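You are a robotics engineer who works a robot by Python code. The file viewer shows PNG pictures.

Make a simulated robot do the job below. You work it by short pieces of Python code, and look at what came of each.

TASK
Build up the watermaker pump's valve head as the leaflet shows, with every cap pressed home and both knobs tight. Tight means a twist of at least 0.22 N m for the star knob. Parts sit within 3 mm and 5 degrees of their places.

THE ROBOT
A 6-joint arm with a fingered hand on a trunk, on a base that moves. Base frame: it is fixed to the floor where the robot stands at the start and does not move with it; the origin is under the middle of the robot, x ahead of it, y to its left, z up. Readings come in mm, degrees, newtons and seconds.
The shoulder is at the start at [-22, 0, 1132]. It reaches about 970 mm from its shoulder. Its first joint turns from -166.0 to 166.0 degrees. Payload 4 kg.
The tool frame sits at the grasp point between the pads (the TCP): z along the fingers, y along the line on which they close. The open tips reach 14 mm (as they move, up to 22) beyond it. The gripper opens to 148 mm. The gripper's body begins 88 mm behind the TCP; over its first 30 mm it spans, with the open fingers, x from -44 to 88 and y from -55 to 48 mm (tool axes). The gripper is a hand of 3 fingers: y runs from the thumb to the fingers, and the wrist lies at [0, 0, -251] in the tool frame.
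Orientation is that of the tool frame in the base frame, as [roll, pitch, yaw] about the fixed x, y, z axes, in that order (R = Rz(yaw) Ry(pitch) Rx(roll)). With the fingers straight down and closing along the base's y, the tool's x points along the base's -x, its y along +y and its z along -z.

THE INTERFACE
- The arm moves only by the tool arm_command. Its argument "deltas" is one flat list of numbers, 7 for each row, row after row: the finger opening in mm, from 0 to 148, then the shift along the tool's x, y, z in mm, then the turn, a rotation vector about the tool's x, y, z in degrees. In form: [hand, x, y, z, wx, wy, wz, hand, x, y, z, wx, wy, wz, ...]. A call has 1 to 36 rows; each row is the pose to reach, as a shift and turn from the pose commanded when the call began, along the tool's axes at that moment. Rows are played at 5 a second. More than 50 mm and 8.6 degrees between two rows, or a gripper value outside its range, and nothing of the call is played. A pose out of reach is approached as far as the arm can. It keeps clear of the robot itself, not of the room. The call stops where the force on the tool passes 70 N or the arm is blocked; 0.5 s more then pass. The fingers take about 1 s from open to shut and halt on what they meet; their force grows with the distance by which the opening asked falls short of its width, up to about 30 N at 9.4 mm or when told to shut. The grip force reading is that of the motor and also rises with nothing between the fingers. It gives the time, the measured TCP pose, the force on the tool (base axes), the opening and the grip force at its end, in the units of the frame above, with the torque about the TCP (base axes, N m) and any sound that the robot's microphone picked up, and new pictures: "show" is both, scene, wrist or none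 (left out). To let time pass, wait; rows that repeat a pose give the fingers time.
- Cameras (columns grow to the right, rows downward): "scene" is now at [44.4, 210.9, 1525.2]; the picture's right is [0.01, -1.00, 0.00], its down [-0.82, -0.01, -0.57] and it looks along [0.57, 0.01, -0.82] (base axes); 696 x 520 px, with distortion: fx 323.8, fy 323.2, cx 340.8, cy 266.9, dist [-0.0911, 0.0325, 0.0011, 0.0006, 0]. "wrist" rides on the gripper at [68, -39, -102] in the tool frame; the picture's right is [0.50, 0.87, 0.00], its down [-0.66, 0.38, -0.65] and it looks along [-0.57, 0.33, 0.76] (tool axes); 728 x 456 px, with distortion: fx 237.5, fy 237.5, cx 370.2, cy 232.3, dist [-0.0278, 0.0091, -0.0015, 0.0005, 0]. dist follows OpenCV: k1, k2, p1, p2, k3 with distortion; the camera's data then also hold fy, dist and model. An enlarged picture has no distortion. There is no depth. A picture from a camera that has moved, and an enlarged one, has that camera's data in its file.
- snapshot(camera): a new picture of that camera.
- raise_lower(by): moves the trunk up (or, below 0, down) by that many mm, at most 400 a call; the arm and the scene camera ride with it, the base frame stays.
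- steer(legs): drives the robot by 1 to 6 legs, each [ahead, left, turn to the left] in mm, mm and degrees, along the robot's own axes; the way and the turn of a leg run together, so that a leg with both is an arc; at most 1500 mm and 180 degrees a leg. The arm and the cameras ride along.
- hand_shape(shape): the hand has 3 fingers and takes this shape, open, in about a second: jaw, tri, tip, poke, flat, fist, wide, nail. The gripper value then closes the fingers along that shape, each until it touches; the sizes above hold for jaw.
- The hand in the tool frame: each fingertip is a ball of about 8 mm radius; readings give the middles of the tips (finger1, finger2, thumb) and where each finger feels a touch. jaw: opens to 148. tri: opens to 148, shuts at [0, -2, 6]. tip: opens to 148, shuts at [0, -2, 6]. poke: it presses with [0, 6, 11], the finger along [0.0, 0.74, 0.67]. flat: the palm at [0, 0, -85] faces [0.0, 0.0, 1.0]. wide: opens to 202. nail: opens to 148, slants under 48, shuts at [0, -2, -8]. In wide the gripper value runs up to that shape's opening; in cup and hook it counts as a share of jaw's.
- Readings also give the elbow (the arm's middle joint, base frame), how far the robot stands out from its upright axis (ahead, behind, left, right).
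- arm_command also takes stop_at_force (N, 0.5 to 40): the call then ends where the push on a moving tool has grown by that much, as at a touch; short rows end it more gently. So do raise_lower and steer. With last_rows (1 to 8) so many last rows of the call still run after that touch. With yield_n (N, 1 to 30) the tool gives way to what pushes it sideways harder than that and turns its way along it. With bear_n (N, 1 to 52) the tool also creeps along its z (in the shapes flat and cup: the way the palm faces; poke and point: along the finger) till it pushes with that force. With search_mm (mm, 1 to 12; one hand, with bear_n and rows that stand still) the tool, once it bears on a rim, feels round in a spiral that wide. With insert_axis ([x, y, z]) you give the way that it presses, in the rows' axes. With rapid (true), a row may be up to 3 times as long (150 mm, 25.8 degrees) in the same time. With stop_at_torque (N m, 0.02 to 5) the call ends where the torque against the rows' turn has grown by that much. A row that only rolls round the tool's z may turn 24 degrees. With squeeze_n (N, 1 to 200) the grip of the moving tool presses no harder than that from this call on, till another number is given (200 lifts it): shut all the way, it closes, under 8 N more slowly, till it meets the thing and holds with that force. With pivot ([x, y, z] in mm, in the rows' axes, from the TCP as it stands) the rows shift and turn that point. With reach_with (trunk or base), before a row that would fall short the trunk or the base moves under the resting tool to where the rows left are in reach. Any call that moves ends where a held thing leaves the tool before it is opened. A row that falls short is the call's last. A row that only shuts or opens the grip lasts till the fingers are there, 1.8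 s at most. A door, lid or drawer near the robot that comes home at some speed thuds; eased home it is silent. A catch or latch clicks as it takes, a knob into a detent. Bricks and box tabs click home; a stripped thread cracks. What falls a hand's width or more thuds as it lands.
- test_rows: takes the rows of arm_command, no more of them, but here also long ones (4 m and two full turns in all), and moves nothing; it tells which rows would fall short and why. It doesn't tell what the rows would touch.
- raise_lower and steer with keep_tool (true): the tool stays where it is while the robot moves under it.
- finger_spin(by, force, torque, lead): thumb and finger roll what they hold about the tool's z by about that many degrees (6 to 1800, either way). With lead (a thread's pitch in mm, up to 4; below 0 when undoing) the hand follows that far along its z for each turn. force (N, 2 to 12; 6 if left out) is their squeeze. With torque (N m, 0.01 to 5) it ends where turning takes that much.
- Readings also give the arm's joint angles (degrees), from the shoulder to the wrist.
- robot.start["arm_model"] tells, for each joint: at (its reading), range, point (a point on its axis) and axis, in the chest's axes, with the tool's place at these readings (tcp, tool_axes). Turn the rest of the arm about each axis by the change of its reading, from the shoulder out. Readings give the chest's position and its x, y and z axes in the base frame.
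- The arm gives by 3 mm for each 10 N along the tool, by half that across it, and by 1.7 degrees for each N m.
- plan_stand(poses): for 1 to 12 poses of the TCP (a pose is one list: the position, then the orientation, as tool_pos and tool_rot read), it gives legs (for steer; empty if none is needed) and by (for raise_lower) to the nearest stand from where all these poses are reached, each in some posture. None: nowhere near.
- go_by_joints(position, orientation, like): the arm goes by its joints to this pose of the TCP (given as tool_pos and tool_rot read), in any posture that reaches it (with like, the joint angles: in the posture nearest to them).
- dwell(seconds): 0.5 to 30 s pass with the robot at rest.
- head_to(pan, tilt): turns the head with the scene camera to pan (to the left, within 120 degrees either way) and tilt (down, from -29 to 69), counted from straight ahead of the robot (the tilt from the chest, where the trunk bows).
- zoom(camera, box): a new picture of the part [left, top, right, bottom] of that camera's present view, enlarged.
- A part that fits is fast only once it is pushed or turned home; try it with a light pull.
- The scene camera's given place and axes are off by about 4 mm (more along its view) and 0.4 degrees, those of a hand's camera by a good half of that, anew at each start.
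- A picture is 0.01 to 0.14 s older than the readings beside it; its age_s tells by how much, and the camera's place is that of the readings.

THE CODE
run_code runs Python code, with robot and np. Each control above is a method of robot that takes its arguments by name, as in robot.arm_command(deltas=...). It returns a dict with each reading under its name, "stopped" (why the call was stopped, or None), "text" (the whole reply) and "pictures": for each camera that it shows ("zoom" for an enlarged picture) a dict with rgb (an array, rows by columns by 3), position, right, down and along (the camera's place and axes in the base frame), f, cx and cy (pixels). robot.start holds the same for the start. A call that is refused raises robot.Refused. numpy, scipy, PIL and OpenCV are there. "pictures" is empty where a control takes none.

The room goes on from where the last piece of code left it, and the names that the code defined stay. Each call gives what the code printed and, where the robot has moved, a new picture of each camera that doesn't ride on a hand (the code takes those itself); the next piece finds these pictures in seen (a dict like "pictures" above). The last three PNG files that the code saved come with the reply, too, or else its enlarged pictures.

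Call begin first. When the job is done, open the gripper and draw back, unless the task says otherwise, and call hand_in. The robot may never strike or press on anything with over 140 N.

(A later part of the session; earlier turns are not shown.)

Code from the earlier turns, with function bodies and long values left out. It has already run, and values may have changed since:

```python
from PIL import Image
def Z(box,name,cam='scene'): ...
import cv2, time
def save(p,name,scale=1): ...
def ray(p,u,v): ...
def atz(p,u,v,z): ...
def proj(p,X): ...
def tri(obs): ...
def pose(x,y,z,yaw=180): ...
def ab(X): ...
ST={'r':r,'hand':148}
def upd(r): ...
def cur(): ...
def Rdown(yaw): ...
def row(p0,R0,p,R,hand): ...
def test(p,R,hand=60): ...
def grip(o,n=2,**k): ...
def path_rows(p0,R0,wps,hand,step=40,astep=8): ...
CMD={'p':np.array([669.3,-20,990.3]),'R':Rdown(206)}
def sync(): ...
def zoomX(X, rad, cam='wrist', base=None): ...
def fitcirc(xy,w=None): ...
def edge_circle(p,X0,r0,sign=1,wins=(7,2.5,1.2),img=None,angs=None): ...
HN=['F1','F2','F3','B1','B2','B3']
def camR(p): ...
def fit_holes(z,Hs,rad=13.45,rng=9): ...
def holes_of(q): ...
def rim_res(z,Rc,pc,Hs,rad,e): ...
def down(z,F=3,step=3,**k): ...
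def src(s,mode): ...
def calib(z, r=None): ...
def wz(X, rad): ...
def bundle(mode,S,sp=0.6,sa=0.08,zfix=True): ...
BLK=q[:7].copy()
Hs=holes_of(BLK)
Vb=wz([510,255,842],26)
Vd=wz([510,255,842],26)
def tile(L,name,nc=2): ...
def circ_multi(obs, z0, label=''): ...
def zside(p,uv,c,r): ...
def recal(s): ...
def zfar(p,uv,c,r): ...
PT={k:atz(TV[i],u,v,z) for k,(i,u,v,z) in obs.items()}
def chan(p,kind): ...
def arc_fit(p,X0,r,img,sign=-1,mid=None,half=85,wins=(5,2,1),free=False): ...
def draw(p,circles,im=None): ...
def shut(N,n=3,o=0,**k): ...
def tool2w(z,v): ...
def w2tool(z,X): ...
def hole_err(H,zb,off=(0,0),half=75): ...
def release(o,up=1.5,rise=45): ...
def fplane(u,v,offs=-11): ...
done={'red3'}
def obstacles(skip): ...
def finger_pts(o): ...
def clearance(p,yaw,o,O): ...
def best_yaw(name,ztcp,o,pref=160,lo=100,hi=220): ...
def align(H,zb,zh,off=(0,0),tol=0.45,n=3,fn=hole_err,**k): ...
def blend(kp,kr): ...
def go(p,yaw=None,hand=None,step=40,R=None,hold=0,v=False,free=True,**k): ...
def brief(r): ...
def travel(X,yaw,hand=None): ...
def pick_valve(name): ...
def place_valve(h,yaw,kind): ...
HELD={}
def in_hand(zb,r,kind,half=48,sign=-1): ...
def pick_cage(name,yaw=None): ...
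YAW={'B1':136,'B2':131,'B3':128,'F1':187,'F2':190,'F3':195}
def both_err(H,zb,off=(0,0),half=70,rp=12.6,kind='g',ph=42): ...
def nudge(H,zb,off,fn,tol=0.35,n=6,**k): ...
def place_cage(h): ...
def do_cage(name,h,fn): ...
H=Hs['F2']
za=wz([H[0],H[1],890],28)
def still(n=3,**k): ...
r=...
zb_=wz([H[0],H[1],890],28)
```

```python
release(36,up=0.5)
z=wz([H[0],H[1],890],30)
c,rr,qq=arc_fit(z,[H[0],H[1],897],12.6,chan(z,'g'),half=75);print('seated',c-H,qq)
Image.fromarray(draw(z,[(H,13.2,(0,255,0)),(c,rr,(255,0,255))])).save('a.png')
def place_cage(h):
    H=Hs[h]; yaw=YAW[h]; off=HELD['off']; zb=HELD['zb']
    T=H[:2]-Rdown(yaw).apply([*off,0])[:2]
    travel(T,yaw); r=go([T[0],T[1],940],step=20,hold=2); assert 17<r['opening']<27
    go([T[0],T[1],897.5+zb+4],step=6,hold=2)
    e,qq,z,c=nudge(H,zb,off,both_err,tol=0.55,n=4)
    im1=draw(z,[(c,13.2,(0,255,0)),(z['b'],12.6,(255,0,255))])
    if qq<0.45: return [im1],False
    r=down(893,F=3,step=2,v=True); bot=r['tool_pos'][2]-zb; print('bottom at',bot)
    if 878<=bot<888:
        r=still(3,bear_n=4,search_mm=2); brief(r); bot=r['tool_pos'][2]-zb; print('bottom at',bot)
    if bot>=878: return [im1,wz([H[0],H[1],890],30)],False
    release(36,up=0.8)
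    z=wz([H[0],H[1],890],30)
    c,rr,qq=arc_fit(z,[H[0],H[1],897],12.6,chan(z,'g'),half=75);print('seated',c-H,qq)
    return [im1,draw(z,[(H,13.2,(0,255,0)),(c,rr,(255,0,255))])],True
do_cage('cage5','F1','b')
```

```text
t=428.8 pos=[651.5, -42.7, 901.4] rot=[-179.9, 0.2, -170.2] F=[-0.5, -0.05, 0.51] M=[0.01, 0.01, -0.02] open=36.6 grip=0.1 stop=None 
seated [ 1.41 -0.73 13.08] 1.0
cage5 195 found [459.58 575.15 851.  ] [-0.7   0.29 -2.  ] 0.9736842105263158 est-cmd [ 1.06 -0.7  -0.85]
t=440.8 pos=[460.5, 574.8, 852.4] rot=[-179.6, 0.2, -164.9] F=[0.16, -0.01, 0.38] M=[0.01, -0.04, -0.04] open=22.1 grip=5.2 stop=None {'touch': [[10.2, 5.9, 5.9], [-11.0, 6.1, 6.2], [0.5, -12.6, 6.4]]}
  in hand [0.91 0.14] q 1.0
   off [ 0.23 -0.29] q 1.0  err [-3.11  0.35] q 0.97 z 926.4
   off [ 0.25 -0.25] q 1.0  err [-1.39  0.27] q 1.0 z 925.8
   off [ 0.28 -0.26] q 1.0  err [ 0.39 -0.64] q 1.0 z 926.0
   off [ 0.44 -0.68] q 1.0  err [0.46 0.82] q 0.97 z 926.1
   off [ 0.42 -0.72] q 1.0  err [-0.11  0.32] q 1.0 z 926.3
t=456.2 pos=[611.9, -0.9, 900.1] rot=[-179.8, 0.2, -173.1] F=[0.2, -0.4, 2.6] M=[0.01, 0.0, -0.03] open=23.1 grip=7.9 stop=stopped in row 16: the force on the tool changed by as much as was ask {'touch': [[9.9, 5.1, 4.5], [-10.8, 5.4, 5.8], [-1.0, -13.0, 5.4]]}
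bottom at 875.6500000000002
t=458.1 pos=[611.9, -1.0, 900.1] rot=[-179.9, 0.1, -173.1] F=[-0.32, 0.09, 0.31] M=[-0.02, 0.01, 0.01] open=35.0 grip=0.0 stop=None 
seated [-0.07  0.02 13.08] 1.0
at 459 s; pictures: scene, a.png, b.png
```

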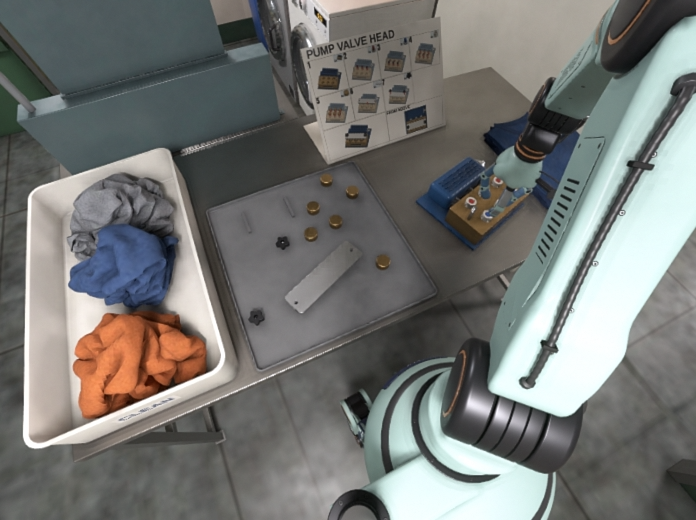

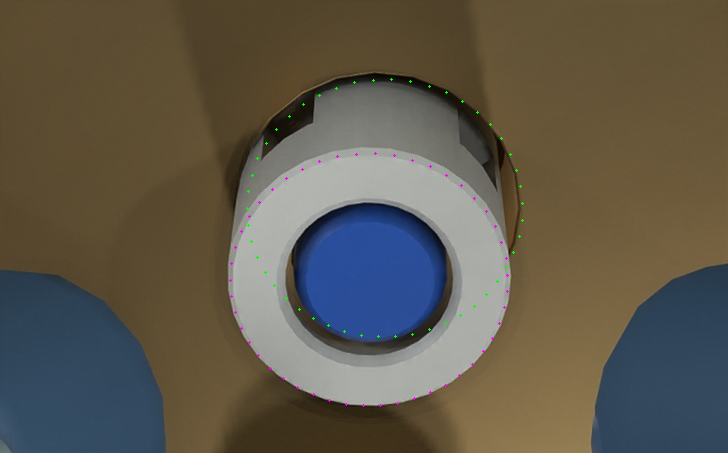

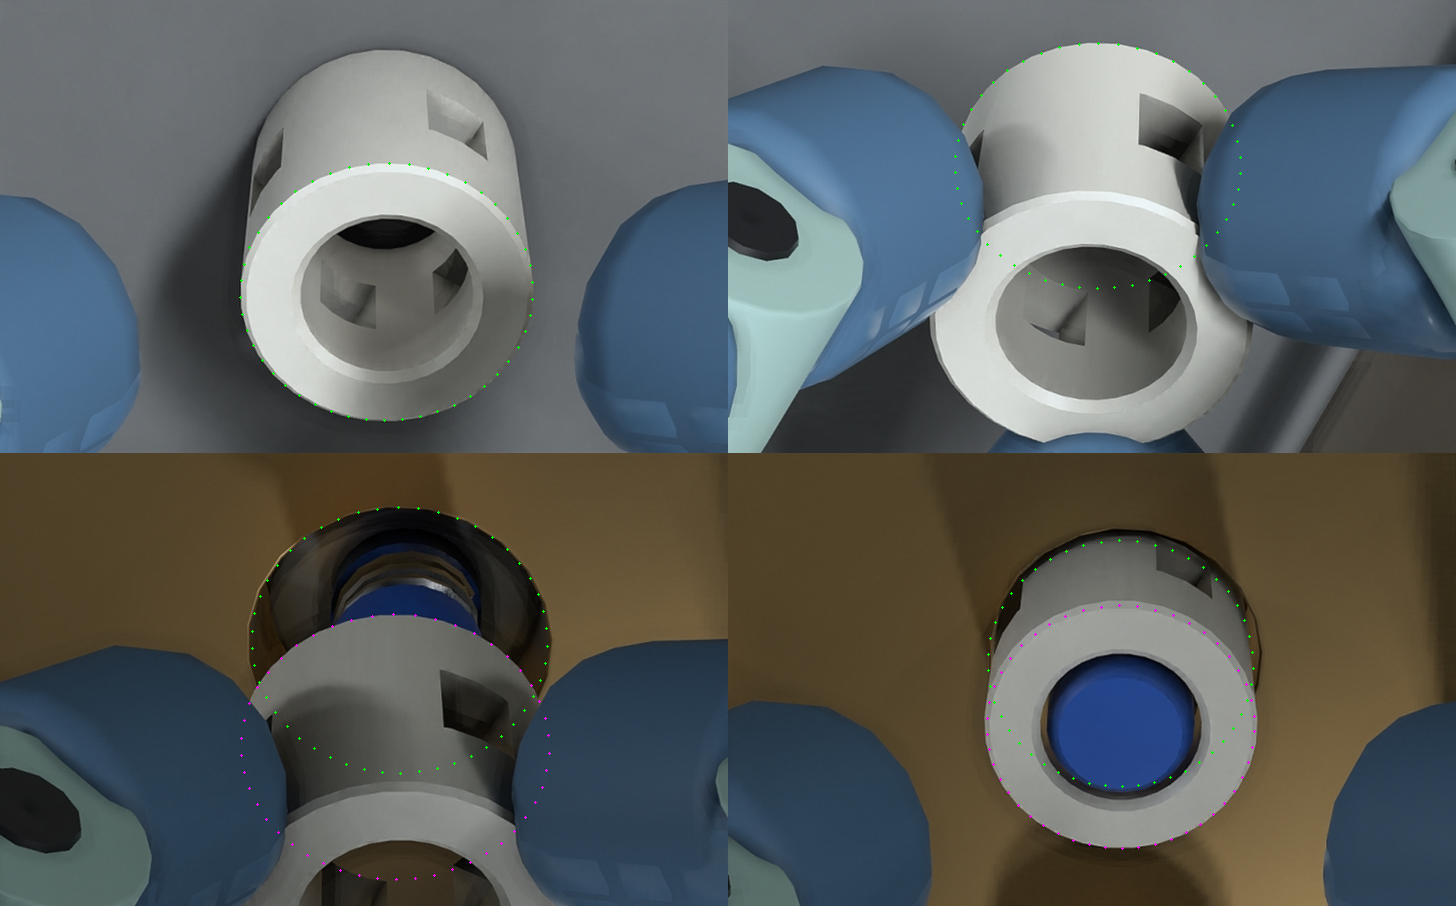

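```python
def survey(zt,r,kind,half=80):
    travel(BLK[:2]+[-30,-30],190,148); go([BLK[0]-30,BLK[1]-30,968],hold=3)
    zA=wz([*BLK[:2],892],78)
    go([BLK[0]+45,BLK[1]+45,980],hold=3)
    zB=wz([*BLK[:2],892],85)
    out={}
    for k in HN:
        ca=arc_fit(zA,[*Hs[k][:2],zt],r,chan(zA,kind),half=half,wins=(3,1.5,.8)); cb=arc_fit(zB,[*Hs[k][:2],zt],r,chan(zB,kind),half=half,wins=(3,1.5,.8))
        X,e=tri([(zA,*proj(zA,ca[0])[0]),(zB,*proj(zB,cb[0])[0])]); out[k]=X; print(k,X-Hs[k],round(ca[2],2),round(cb[2],2))
    return zA,zB,out
def chan(p,kind):
    a=p['rgb'].astype(float);R_,G,B=a[...,0],a[...,1],a[...,2]
    if kind=='red': return np.clip((R_-G)/(R_+G+B+20),0,1)*200
    if kind=='blue': return np.clip((B-R_)/(R_+G+B+20),0,1)*200
    if kind=='brass': return np.clip((R_-B)/(R_+G+B+20)+0.05,0,1)*400
    if kind=='dark': return 255-a.mean(2)
    if kind=='white': return a.min(2)
    return a.mean(2)
zA,zB,CG=survey(897,12.6,'white'); tile([zA,zB],'a')
```

```text
F1 [ 0.26 -0.24 13.6 ] 0.93 0.39
F2 [ 0.8  -0.91 13.93] 1.0 0.27
F3 [-0.44 -1.15 13.86] 1.0 0.59
B1 [ 0.41  0.27 13.69] 0.88 1.0
B2 [ 0.62  0.05 13.94] 0.9 1.0
B3 [-0.35 -1.37 14.19] 1.0 1.0
at 464 s; pictures: scene, a.png
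```

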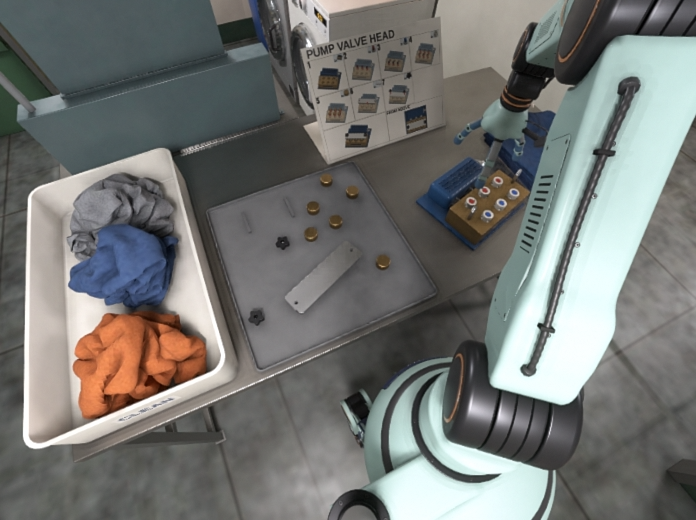

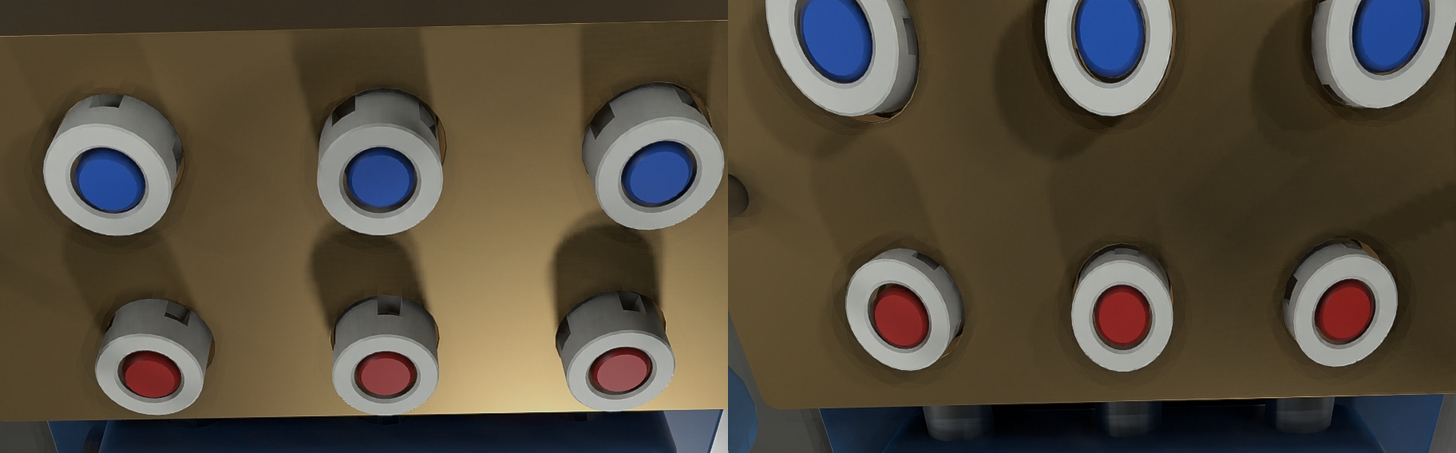

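```python
print(arc_fit(Vb,[506.3,253,845],16,chan(Vb,'brass'),free=True),arc_fit(Vd,[506.3,253,845],16,chan(Vd,'brass'),free=True))
def pick_cap(name,yaw=None):
    if yaw is None: yaw,cl=best_yaw(name,847,44)
    X=PT[name]
    travel(X,yaw,44)
    go([X[0],X[1],884],yaw,44,step=25,hold=3)
    z=wz([X[0],X[1],838],34); c,rr,qq=arc_fit(z,[X[0],X[1],845],15.9,chan(z,'brass'),half=70); print(name,yaw,'found',c,c-X,qq,'est-cmd',z['tp']-CMD['p'])
    im=draw(z,[(c,rr,(0,255,0)),([c[0],c[1],828.2],15.9,(255,0,255))])
    if qq<0.6: tile([im],'fail'); raise RuntimeError('no fit')
    CMD['p']=z['tp'].copy()
    go([c[0],c[1],864],step=8)
    r=down(846,F=4,step=4); assert not r['stopped']
    r=shut(12,n=4); brief(r); zg=0.5*(r['tool_pos'][2]+CMD['p'][2]+0.6)
    r=go([c[0],c[1],895],step=10,hold=1); done.add(name); assert 24<r['opening']<35 and not r['stopped']
    HELD['zb']=zg-828.2
    HELD['off'],qq,im2=in_hand(HELD['zb'],15.9,'brass',half=42)
    return [im,im2]
I=pick_cap('cap6'); print(HELD); tile(I,'a')
```

```text
(array([506.14, 253.2 , 845.  ]), np.float64(16.591707190914647), 1.0) (array([506.61, 253.04, 845.  ]), np.float64(16.492679544338824), 1.0)
cap6 160 found [507.96 254.22 845.  ] [ 1.92  1.68 -1.5 ] 0.8611111111111112 est-cmd [-0.41  0.4  -0.48]
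t=472.7 pos=[509.0, 254.8, 843.6] rot=[180.0, -0.1, 160.2] F=[0.01, -0.18, 0.31] M=[-0.03, -0.02, -0.01] open=27.2 grip=8.1 stop=None {'touch': [[15.4, 9.0, 5.4], [-12.8, 7.6, 5.2], [0.6, -16.6, 4.9]]}
  in hand [ 1.18 -0.49] q 1.0
{'zb': np.float64(16.899999999999864), 'off': array([ 1.18, -0.49])}
at 474 s; pictures: scene, a.png
```

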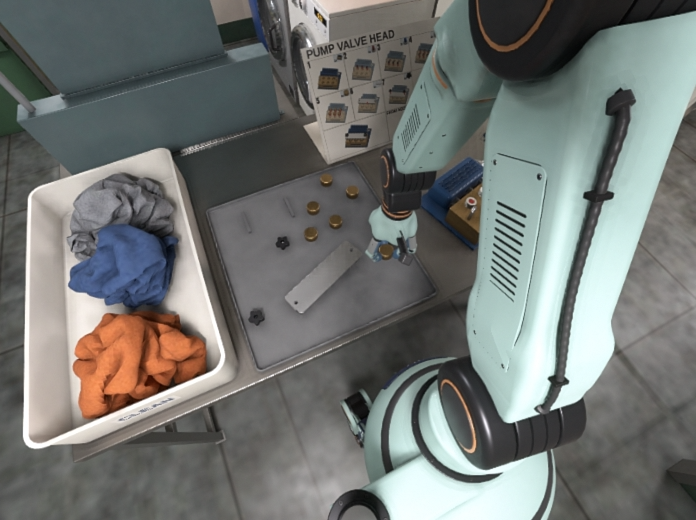

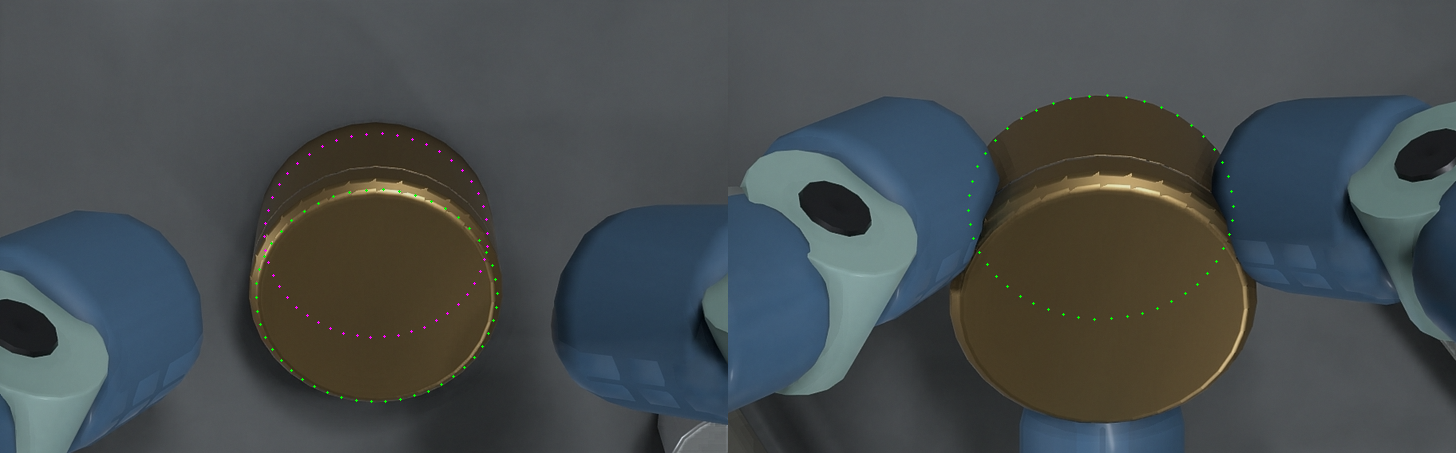

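```python
RCAP=16.5
HELD['off'],qq,im2=in_hand(HELD['zb'],RCAP,'brass',half=42)
def cap_err(H,zb,off=(0,0),ph=40):
    z=wz([H[0],H[1],H[2]+18],32)
    d=z['position'][:2]-H[:2]; mid=np.degrees(np.arctan2(d[1],d[0]))
    # cage top: near arc of the top face's outer edge; hole rim as well
    c,rr,qq=arc_fit(z,[H[0],H[1],897.5],12.3,chan(z,'white'),sign=-1,mid=mid,half=45,wins=(2.5,1.2,0.7))
    h,rr,qh=arc_fit(z,[H[0],H[1],884],12.9,chan(z,'brass'),sign=1,mid=mid,half=70,wins=(2.5,1.2,0.7))
    b,_,q2=arc_fit(z,tool2w(z,[off[0],off[1],zb]),RCAP,chan(z,'brass'),sign=-1,mid=mid,half=26,wins=(2.2,1.2,0.7))
    z['b']=b; z['h']=h; print('   off',w2tool(z,b)[:2],'q',round(q2,2),'top-hole',c[:2]-h[:2],round(qh,2),end='')
    return c[:2]-b[:2],min(qq,q2),z,c
h='B2'; H=Hs[h]; yaw=YAW[h]; off=HELD['off']; zb=HELD['zb']
T=H[:2]-Rdown(yaw).apply([*off,0])[:2]
travel(T,yaw); r=go([T[0],T[1],950],step=20,hold=2)
go([T[0],T[1],898+zb+18],step=6,hold=2)
e,qq,z,c=cap_err(H,zb,off); print(e,qq)
Image.fromarray(draw(z,[(c,12.3,(0,255,0)),(z['h'],12.9,(255,255,0)),(z['b'],RCAP,(255,0,255))])).resize((1456,906)).save('a.png')
```

```text
in hand [ 0.6  -0.17] q 1.0
   off [ 0.63 -0.15] q 1.0 top-hole [0.05 0.15] 1.0[-0.11 -0.93] 1.0
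at 480 s; pictures: scene, a.png
```

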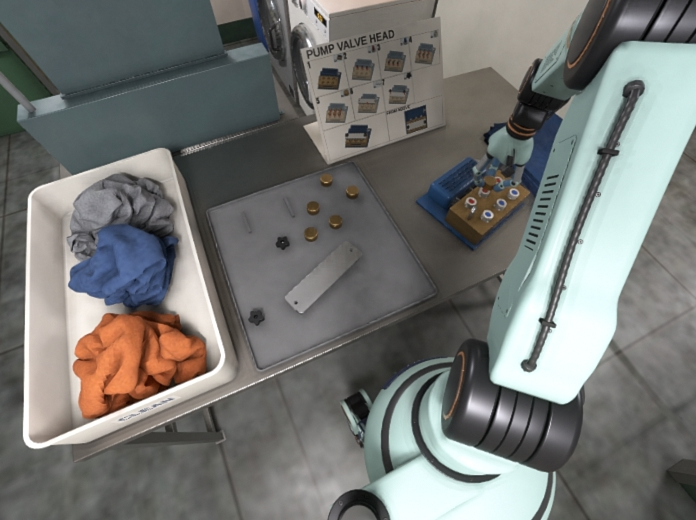

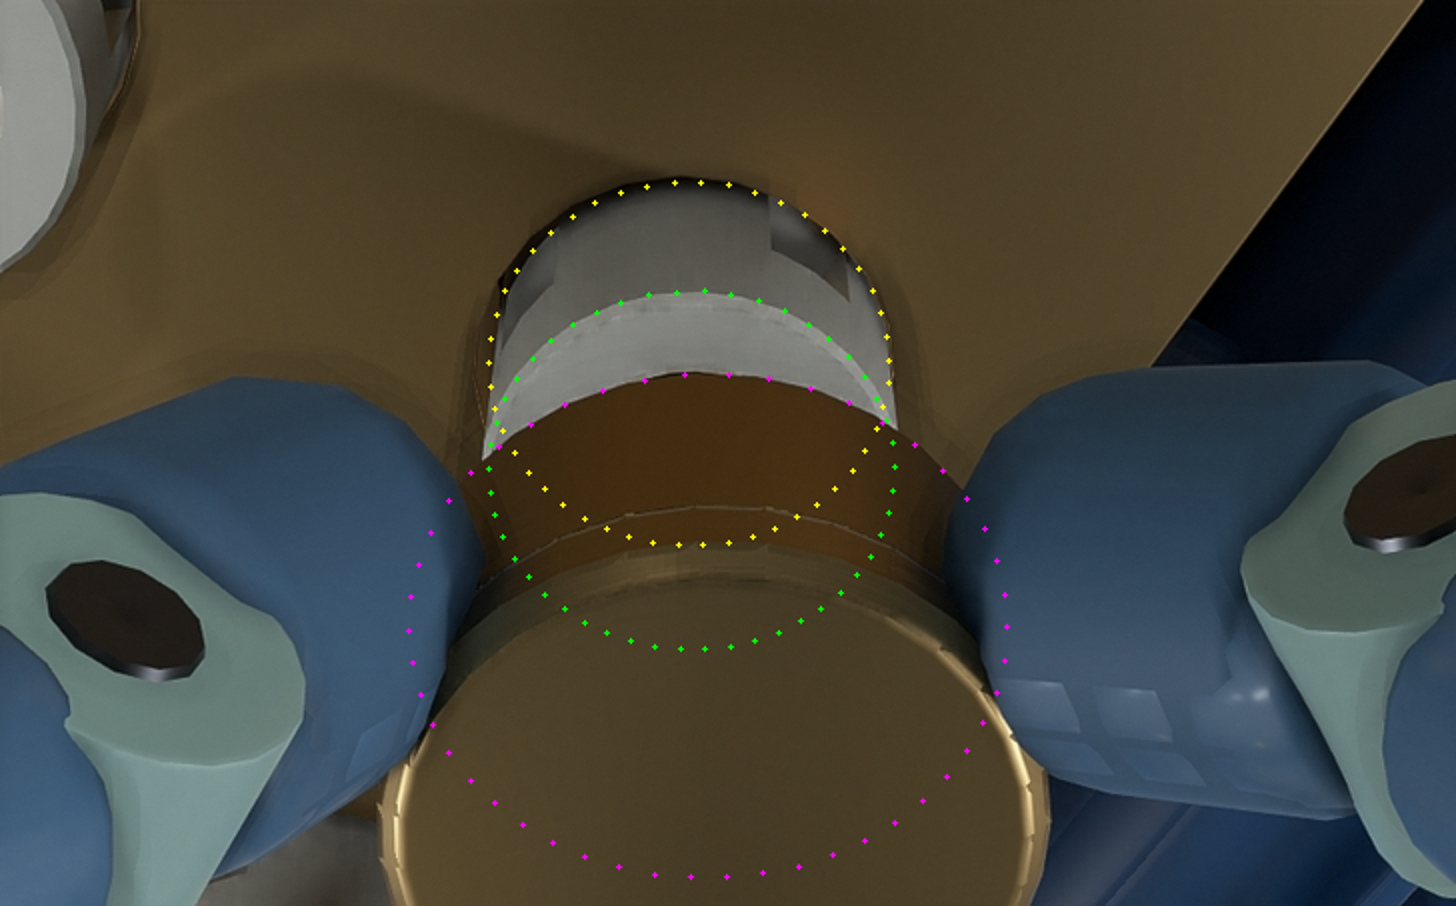

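```python
def cap_err(H,zb,off=(0,0),ph=40):
    z=wz([H[0],H[1],H[2]+18],32)
    d=z['position'][:2]-H[:2]; mid=np.degrees(np.arctan2(d[1],d[0]))
    c,rr,qq=arc_fit(z,[H[0],H[1],897.3],12.6,chan(z,'white'),sign=-1,mid=mid,half=45,wins=(2.5,1.2,0.7))
    h,rr,qh=arc_fit(z,[H[0],H[1],884],13.1,chan(z,'brass'),sign=1,mid=mid,half=60,wins=(2.5,1.2,0.7))
    b,_,q2=arc_fit(z,tool2w(z,[off[0],off[1],zb]),RCAP,chan(z,'brass'),sign=-1,mid=mid,half=26,wins=(2.2,1.2,0.7))
    z['b']=b; z['h']=h; print('   off',w2tool(z,b)[:2],'q',round(q2,2),'top-hole',c[:2]-h[:2],round(qh,2),end='')
    return c[:2]-b[:2],min(qq,q2),z,c
e,qq,z,c=nudge(H,zb,off,cap_err,tol=0.45,n=4)
r=down(897,F=3,step=2,v=True); print('bottom',r['tool_pos'][2]-zb)
save(wz([H[0],H[1],893],32),'a')
```

```text
off [ 0.61 -0.16] q 1.0 top-hole [0.25 0.14] 1.0  err [ 0.28 -1.06] q 1.0 z 932.7
   off [ 0.61 -0.23] q 0.57 top-hole [0.22 0.11] 1.0  err [-0.    0.08] q 0.57 z 933.1
t=484.7 pos=[689.7, -11.0, 899.5] rot=[-180.0, -0.2, 130.8] F=[-0.6, -0.4, 1.1] M=[0.03, 0.0, -0.02] open=26.9 grip=11.8 stop=stopped in row 18: the force on the tool changed by as much as was ask {'touch': [[15.6, 7.8, 5.8], [-13.8, 7.5, 4.8], [0.5, -16.9, 4.5]]}
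bottom 882.6000000000001
at 485 s; pictures: scene, a.png
```

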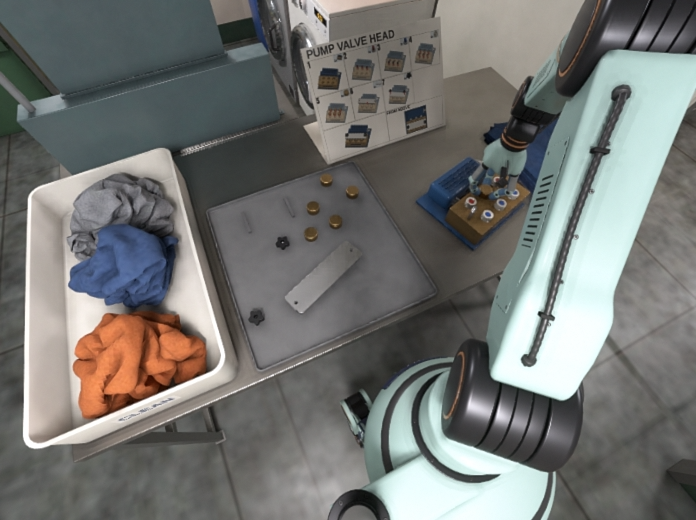

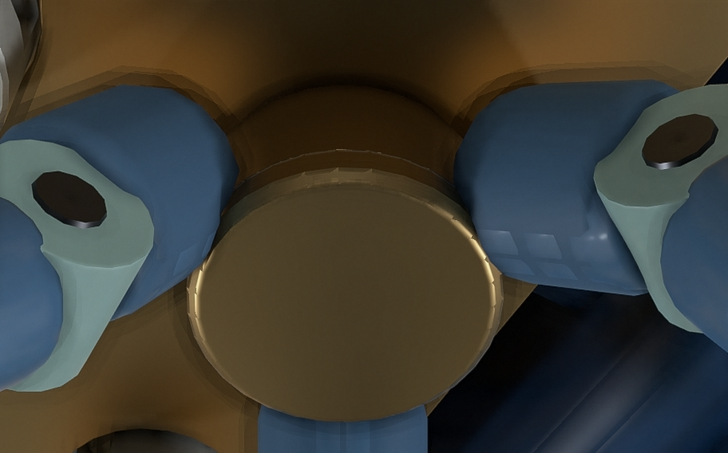

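```python
release(44,up=0.5,rise=35)
z0=wz([H[0],H[1],893],32)
r=go([H[0],H[1],935],hand=4,hold=3); brief(r); print(r['fingertips'])
r=go([H[0],H[1],924],step=5,hold=1)
r=down(908,F=2,step=1.5,v=True)
for F in (5,10,20,30):
    r=still(4,bear_n=F); brief(r)
z1=wz([H[0],H[1],898],32)
r=go([H[0],H[1],935],step=5,hand=4,hold=1); r=go([H[0],H[1],935],hand=44,hold=3)
z2=wz([H[0],H[1],893],32)
tile([z0,z1,z2],'a')
```

```text
t=486.4 pos=[689.3, -8.5, 900.6] rot=[-180.0, -0.1, 130.8] F=[0.09, -0.09, 0.39] M=[0.01, 0.02, 0.0] open=43.0 grip=0.1 stop=None {'heard': 'snap'}
t=488.8 pos=[689.1, -7.9, 936.0] rot=[-180.0, -0.1, 130.8] F=[0.19, -0.21, 0.02] M=[-0.03, -0.01, -0.01] open=5.2 grip=0.0 stop=None 
[[11.4, 6.5, 6.1], [-11.0, 5.7, 6.1], [0.7, -11.0, 7.0]]
t=491.7 pos=[688.0, -6.7, 917.0] rot=[179.9, -0.1, 130.8] F=[-0.3, 1.1, 0.5] M=[0.01, 0.01, -0.02] open=3.1 grip=0.1 stop=stopped in row 7: the force on the tool changed by as much as was aske 
t=492.9 pos=[688.3, -6.5, 916.6] rot=[179.9, -0.1, 130.8] F=[-0.22, 0.15, 4.44] M=[-0.04, -0.01, 0.04] open=4.1 grip=0.1 stop=None {'touch': [[7.0, 4.1, 15.4], [-8.2, 4.3, 14.7], [-0.1, -11.1, 15.2]]}
t=494.0 pos=[687.9, -9.1, 915.5] rot=[179.9, -0.1, 130.9] F=[-0.53, 0.15, 8.62] M=[0.01, 0.07, -0.01] open=5.1 grip=0.0 stop=None {'touch': [[7.8, 3.8, 15.2], [-8.2, 2.7, 14.9], [0.1, -11.2, 14.8]]}
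t=495.0 pos=[687.9, -9.0, 915.7] rot=[179.8, 0.3, 130.9] F=[-1.07, 0.48, 17.9] M=[-0.05, 0.09, 0.01] open=3.7 grip=0.1 stop=None {'touch': [[8.1, 2.7, 15.0], [-7.1, 4.0, 14.9], [1.1, -10.9, 14.1]]}
t=496.2 pos=[687.9, -9.0, 915.6] rot=[179.8, 0.4, 130.9] F=[-1.77, 0.52, 27.94] M=[0.02, 0.15, 0.0] open=3.7 grip=0.1 stop=None {'touch': [[7.7, 2.0, 15.5], [-7.1, 3.9, 15.5], [1.3, -11.5, 14.7]]}
at 499 s; pictures: scene, a.png
```

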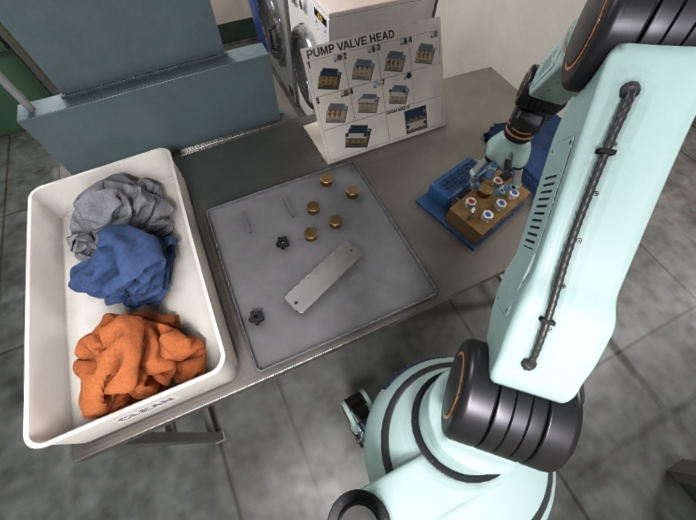

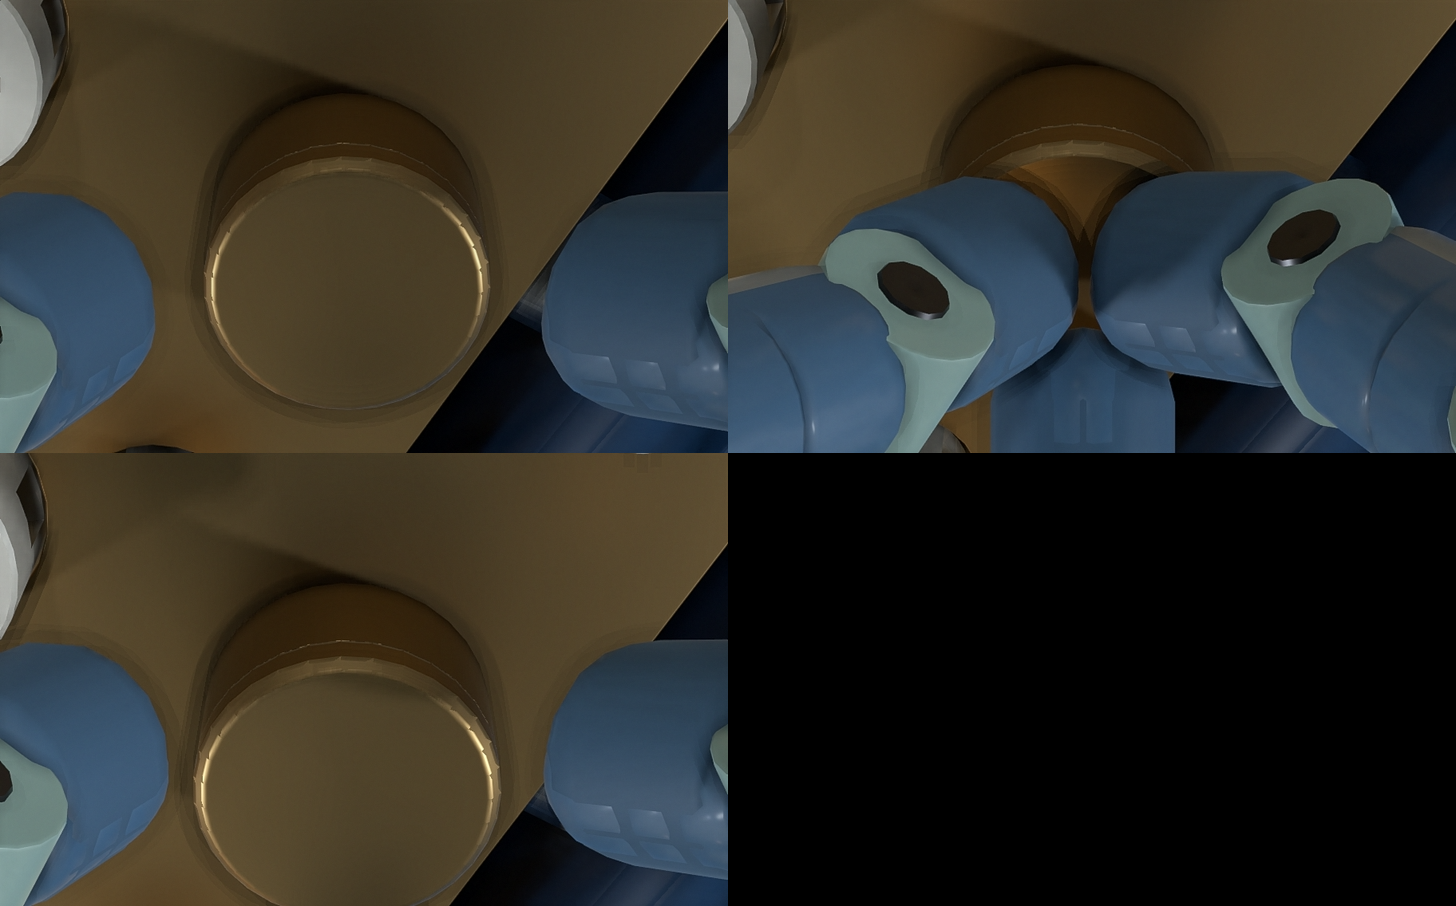

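```python
def upd(r):
    if 'tool_pos' in r: ST['r']=r
    if r.get('heard'): print('   *** heard',r['heard'],'at',r['time_s'],r.get('tool_pos'),r.get('ft_force'))
    return r
def pull_test(F=3,up=5):
    p=CMD['p'].copy(); z0=cur()[0][2]; p[2]+=up
    r=go(p,R=CMD['R'],step=1,stop_at_force=F,v=True); return r
r=go([H[0],H[1],915],step=8,hold=1); blend(0.5,0)
r=down(902,F=4,step=3,v=True)
r=shut(12,n=4); brief(r)
r=pull_test(3)
r=upd(robot.dwell(seconds=0.5)); brief(r)
```

```text
t=501.4 pos=[689.6, -8.5, 896.8] rot=[179.9, 0.2, 130.8] F=[1.0, -0.3, 0.9] M=[0.03, -0.03, 0.03] open=42.8 grip=0.1 stop=stopped in row 3: the force on the tool changed by as much as was aske {'touch': [None, [-25.6, 13.0, 15.6], None]}
t=503.1 pos=[689.3, -9.0, 896.9] rot=[-180.0, 0.1, 130.9] F=[-0.33, -1.37, 0.74] M=[-0.05, 0.06, 0.03] open=27.4 grip=12.3 stop=None {'touch': [[15.0, 8.0, 6.5], [-13.1, 8.3, 5.5], [1.3, -17.0, 7.1]]}
t=504.2 pos=[689.5, -9.2, 897.5] rot=[180.0, -0.1, 130.9] F=[0.1, -1.0, -0.3] M=[-0.05, 0.03, -0.01] open=27.5 grip=12.1 stop=stopped in row 3: the force on the tool changed by as much as was aske {'touch': [[14.7, 7.2, 6.5], [-12.8, 8.5, 5.9], [0.8, -17.2, 6.1]]}
t=504.7 pos=[689.5, -9.1, 897.5] rot=[180.0, 0.0, 130.9] F=[0.38, -0.66, -0.01] M=[-0.06, 0.03, -0.03] open=27.6 grip=10.3 stop=None {'touch': [[14.8, 7.3, 6.4], [-12.3, 8.1, 5.8], [1.4, -16.6, 5.5]]}
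at 505 s; pictures: scene
```

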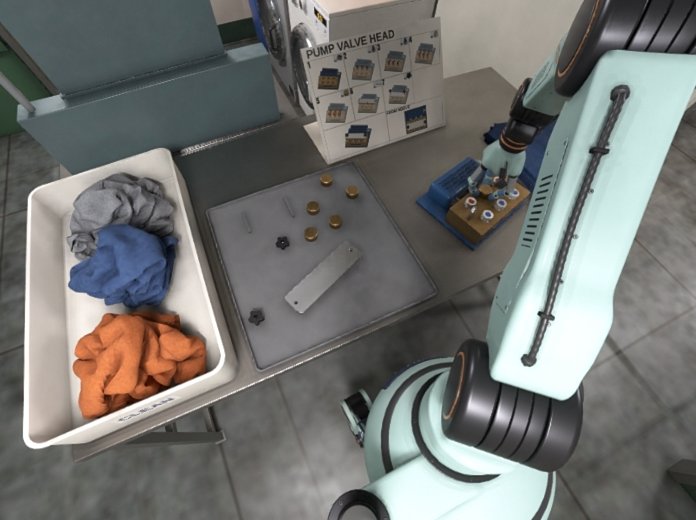

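```python
def resync():
    r=upd(robot.dwell(seconds=0.5)); CMD['p']=cur()[0]
release(44,up=0,rise=40); resync()
def press_cap(H,F=25):
    go([H[0],H[1],938],hand=4,hold=3)
    go([H[0],H[1],926],step=6,hold=1)
    r=down(908,F=2,step=2); z1=r['tool_pos'][2]
    r=still(7,bear_n=F); brief(r); z2=r['tool_pos'][2]
    print('   cap top before/after press',z1-15,z2-14.3)
    go(CMD['p']+[0,0,30],step=6,hold=1); resync()
    return z2
def pull_cap(H):
    go([H[0],H[1],CMD['p'][2]],hand=44,hold=3)
    r=down(902,F=4,step=5)
    r=shut(12,n=4)
    r=pull_test(3,up=5); fast=bool(r['stopped']); print('   fast:',fast)
    if not fast: down(CMD['p'][2]-7,F=4,step=1.5)
    release(44,up=0,rise=40); resync(); return fast
def place_cap(h):
    H=Hs[h]; yaw=YAW[h]; off=HELD['off']; zb=HELD['zb']
    T=H[:2]-Rdown(yaw).apply([*off,0])[:2]
    travel(T,yaw); r=go([T[0],T[1],950],step=20,hold=2); assert 24<r['opening']<35
    go([T[0],T[1],898+zb+18],step=6,hold=2)
    e,qq,z,c=nudge(H,zb,off,cap_err,tol=0.5,n=4)
    im1=draw(z,[(c,12.6,(0,255,0)),(z['b'],RCAP,(255,0,255))])
    if qq<0.45: return [im1],False
    r=down(897,F=3,step=2,v=True); bot=r['tool_pos'][2]-zb; print('bottom at',bot)
    if 890<=bot<901:
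        r=still(3,bear_n=5,search_mm=2); brief(r); bot=r['tool_pos'][2]-zb; print('bottom at',bot)
    if bot>=887.5: return [im1,wz([H[0],H[1],893],32)],False
    release(44,up=0,rise=36); resync()
    press_cap(H); ok=pull_cap(H)
    return [im1,wz([H[0],H[1],893],32)],ok
def pick_cap(name,yaw=None):
    if yaw is None: yaw,cl=best_yaw(name,847,44)
    X=PT[name]
    travel(X,yaw,44)
    go([X[0],X[1],884],yaw,44,step=25,hold=3)
    z=wz([X[0],X[1],838],34); c,rr,qq=arc_fit(z,[X[0],X[1],845.3],RCAP,chan(z,'brass'),half=70); print(name,yaw,'found',c,c-X,qq,'est-cmd',z['tp']-CMD['p'])
    im=draw(z,[(c,rr,(0,255,0)),([c[0],c[1],828.2],RCAP,(255,0,255))])
    if qq<0.6: tile([im],'fail'); raise RuntimeError('no fit')
    CMD['p']=z['tp'].copy()
    go([c[0],c[1],864],step=8)
    r=down(846.5,F=4,step=4); assert not r['stopped']
    r=shut(12,n=4); brief(r); zg=0.5*(r['tool_pos'][2]+CMD['p'][2]+0.6)
    r=go([c[0],c[1],895],step=10,hold=1); done.add(name); assert 24<r['opening']<35 and not r['stopped']
    HELD['zb']=zg-828.2
    HELD['off'],qq,im2=in_hand(HELD['zb'],RCAP,'brass',half=42)
    return [im,im2]
def do_cap(name,h,fn):
    I=pick_cap(name); J,ok=place_cap(h); tile(I+J,fn); assert ok
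do_cap('cap2','B3','a')
```

```text
t=506.1 pos=[689.3, -8.9, 897.7] rot=[179.9, -0.1, 130.9] F=[0.36, -0.24, 0.15] M=[0.0, 0.0, 0.03] open=42.6 grip=0.1 stop=None 
cap2 160 found [721.44 327.76 845.3 ] [ 0.29  0.85 -1.2 ] 1.0 est-cmd [ 0.06 -0.98 -0.99]
t=517.0 pos=[721.6, 327.8, 849.2] rot=[-179.9, 0.1, 159.8] F=[0.02, -0.35, -0.03] M=[-0.01, -0.02, 0.01] open=28.0 grip=8.4 stop=None {'touch': [[14.3, 8.2, 7.8], [-15.1, 9.6, 7.6], [-0.7, -16.1, 8.2]]}
t=518.5 pos=[721.4, 329.5, 889.7] rot=[180.0, 0.0, 160.1] F=[0.4, -0.3, 1.2] M=[-0.01, -0.01, 0.0] open=7.9 grip=0.0 stop=stopped in row 6: the held thing left the tool; the commanded pose is  
Traceback (most recent call last):
  File "code61", line 53, in <module>
    do_cap('cap2','B3','a')
    ~~~~~~^^^^^^^^^^^^^^^^^
  File "code61", line 52, in do_cap
    I=pick_cap(name); J,ok=place_cap(h); tile(I+J,fn); assert ok
  File "code61", line 47, in pick_cap
    r=go([c[0],c[1],895],step=10,hold=1); done.add(name); assert 24<r['opening']<35 and not r['stopped']
                                                                 ^^^^^^^^^^^^^^^^^^^^^^^^^^^^^^^^^^^^^^^
AssertionError
at 519 s; pictures: scene, 607_zoom.png
```

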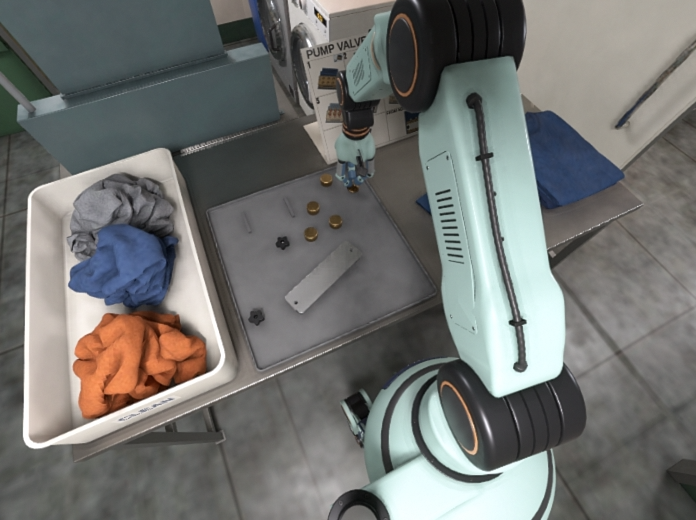

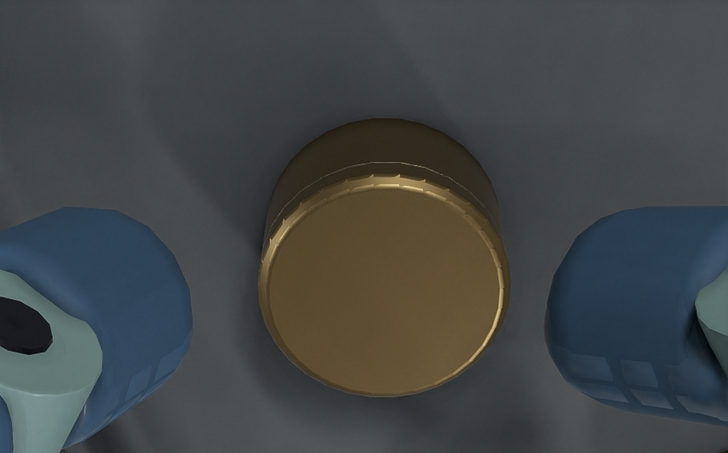

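```python
done.discard('cap2'); resync()
X=PT['cap2']; r=go([X[0],X[1],895],hand=60,hold=3,v=True)
z=wz([X[0],X[1],838],50); c,rr,qq=arc_fit(z,[X[0],X[1],845.3],RCAP,chan(z,'brass'),half=70); print(c,qq)
Image.fromarray(draw(z,[(c,rr,(0,255,0)),([c[0],c[1],828.2],RCAP,(255,0,255))])).save('a.png')
```

```text
t=520.7 pos=[722.4, 324.8, 895.2] rot=[180.0, 0.0, 160.1] F=[-0.3, -0.04, 0.15] M=[-0.03, -0.01, -0.01] open=60.0 grip=0.0 stop=None 
[720.62 329.34 845.3 ] 0.4722222222222222
at 521 s; pictures: scene, a.png
```

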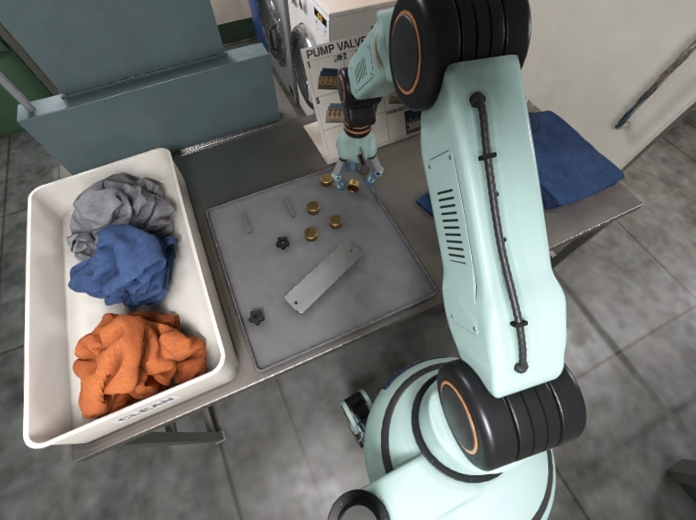

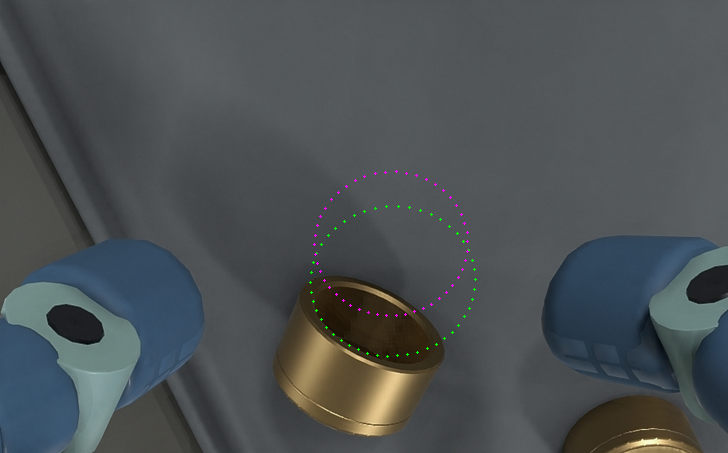

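```python
Xc=atz(z,360,355,845); print(Xc)
r=go([Xc[0]+5,Xc[1],905],160,hand=100,hold=3); La=wz(Xc,34)
r=go([Xc[0]+65,Xc[1]-25,915],160,hand=100,hold=3,v=True); Lb=wz(Xc,34)
tile([La,Lb],'a')
```

```text
[738.04 325.75 845.  ]
t=522.7 pos=[804.3, 297.1, 916.8] rot=[180.0, 0.0, 160.1] F=[0.18, -0.19, 0.29] M=[-0.02, 0.01, 0.0] open=97.8 grip=0.0 stop=None
at 523 s; pictures: scene, a.png
```

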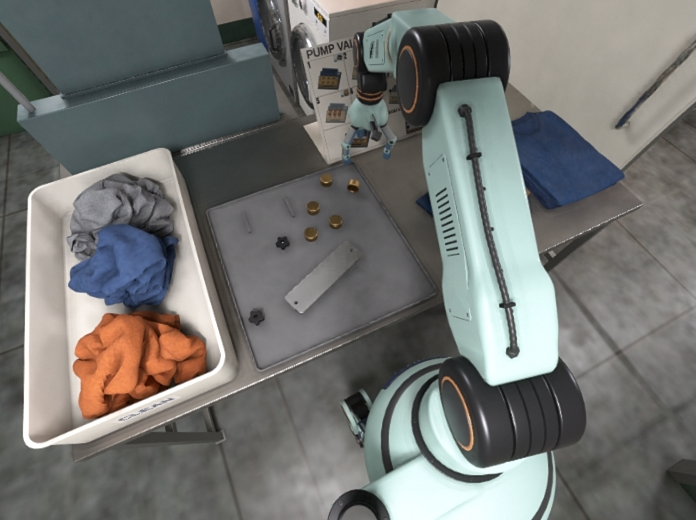

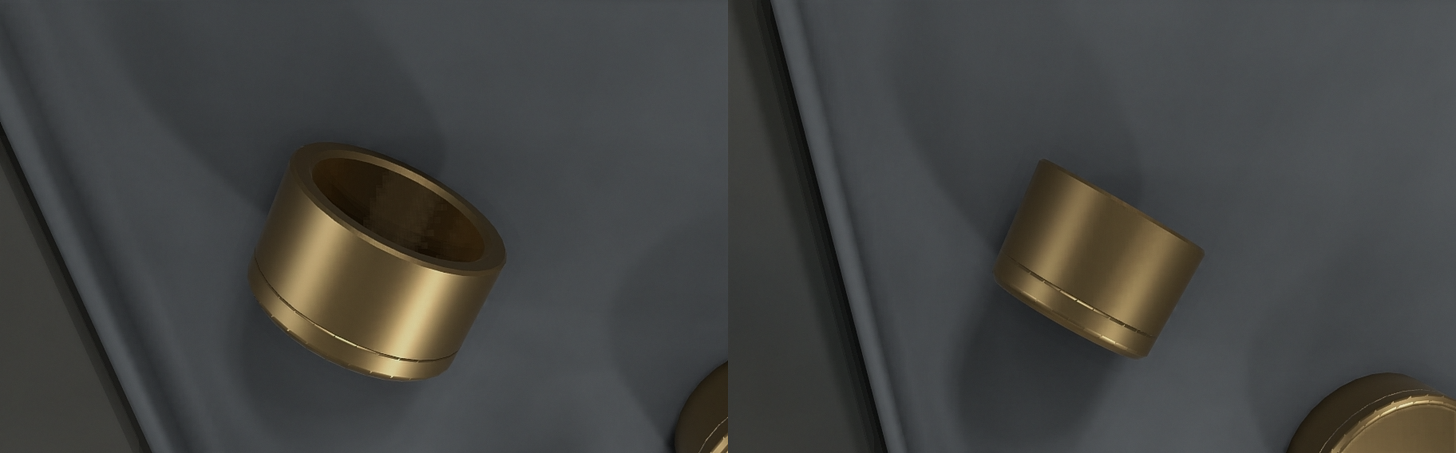

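```python
A1,A2,B1_,B2_=[atz(Lb,u,v,844.7) for u,v in [(313,158),(478,250),(265,283),(419,360)]]
print(A1,A2,B1_,B2_,np.linalg.norm(A1-A2))
Oc=(A1+A2)/2; Cc=(B1_+B2_)/2; ax=(Oc-Cc); print(Oc,Cc,np.linalg.norm(ax),np.degrees(np.arctan2(ax[1],ax[0])))
t_=(A2-A1); print('perp az',np.degrees(np.arctan2(t_[1],t_[0]))+90)
ax/=np.linalg.norm(ax)
def ring(c,axis,r):
    u=np.cross(axis,[0,0,1.]);u/=np.linalg.norm(u);w=np.cross(axis,u);th=np.linspace(0,2*np.pi,48)
    return c+r*(np.outer(np.cos(th),u)+np.outer(np.sin(th),w))
def dots(p,pts,col,im):
    for u,v in proj(p,pts): cv2.circle(im,(int(u),int(v)),1,col,-1)
    return im
ims=[]
for p in (La,Lb):
    im=p['rgb'].copy(); dots(p,ring(Oc,ax,16.5),(0,255,0),im); dots(p,ring(Cc,ax,16.5),(255,0,255),im); ims.append(im)
tile(ims,'a')
```

```text
[726.54 310.51 844.7 ] [733.67 343.3  844.7 ] [745.21 307.24 844.7 ] [752.15 339.69 844.7 ] 33.556884483391734
[730.1  326.91 844.7 ] [748.68 323.47 844.7 ] 18.892700401656025 169.50640229093813
perp az 167.73047379259992
at 523 s; pictures: a.png
```

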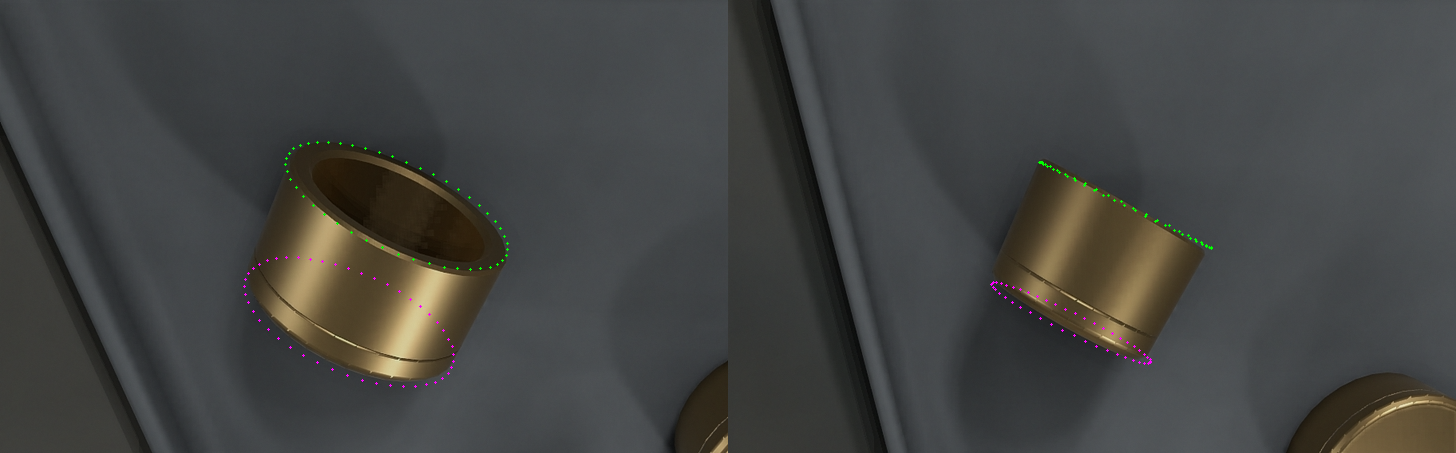

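```python
ax=np.array([np.cos(np.radians(168.3)),np.sin(np.radians(168.3)),0])
piv=np.array([730.2,326.9,828.2])
def tcp_for(x,z): return piv+ax*(x+43)+np.array([0,0,z+6])
p=tcp_for(-33,28)
go([p[0],p[1],915],138.3,70,hold=3); resync(); go([p[0],p[1],885],step=10,hold=2)
r=down(p[2],F=3,step=3,v=True); print(r['fingertips'],p)
z=wz(piv+[8,0,18],45)
im=z['rgb'].copy(); dots(z,ring(Cc,ax,16.5),(255,0,255),im); Image.fromarray(im).save('a.png')
```

```text
t=527.9 pos=[720.8, 330.4, 861.9] rot=[-180.0, -0.1, 138.4] F=[-0.8, -0.2, -0.6] M=[-0.01, -0.01, -0.03] open=69.0 grip=0.1 stop=None 
[[37.2, 20.7, 6.0], [-37.2, 21.1, 5.8], [0.0, -43.4, 6.2]] [720.41 328.93 862.2 ]
at 528 s; pictures: scene, a.png
```

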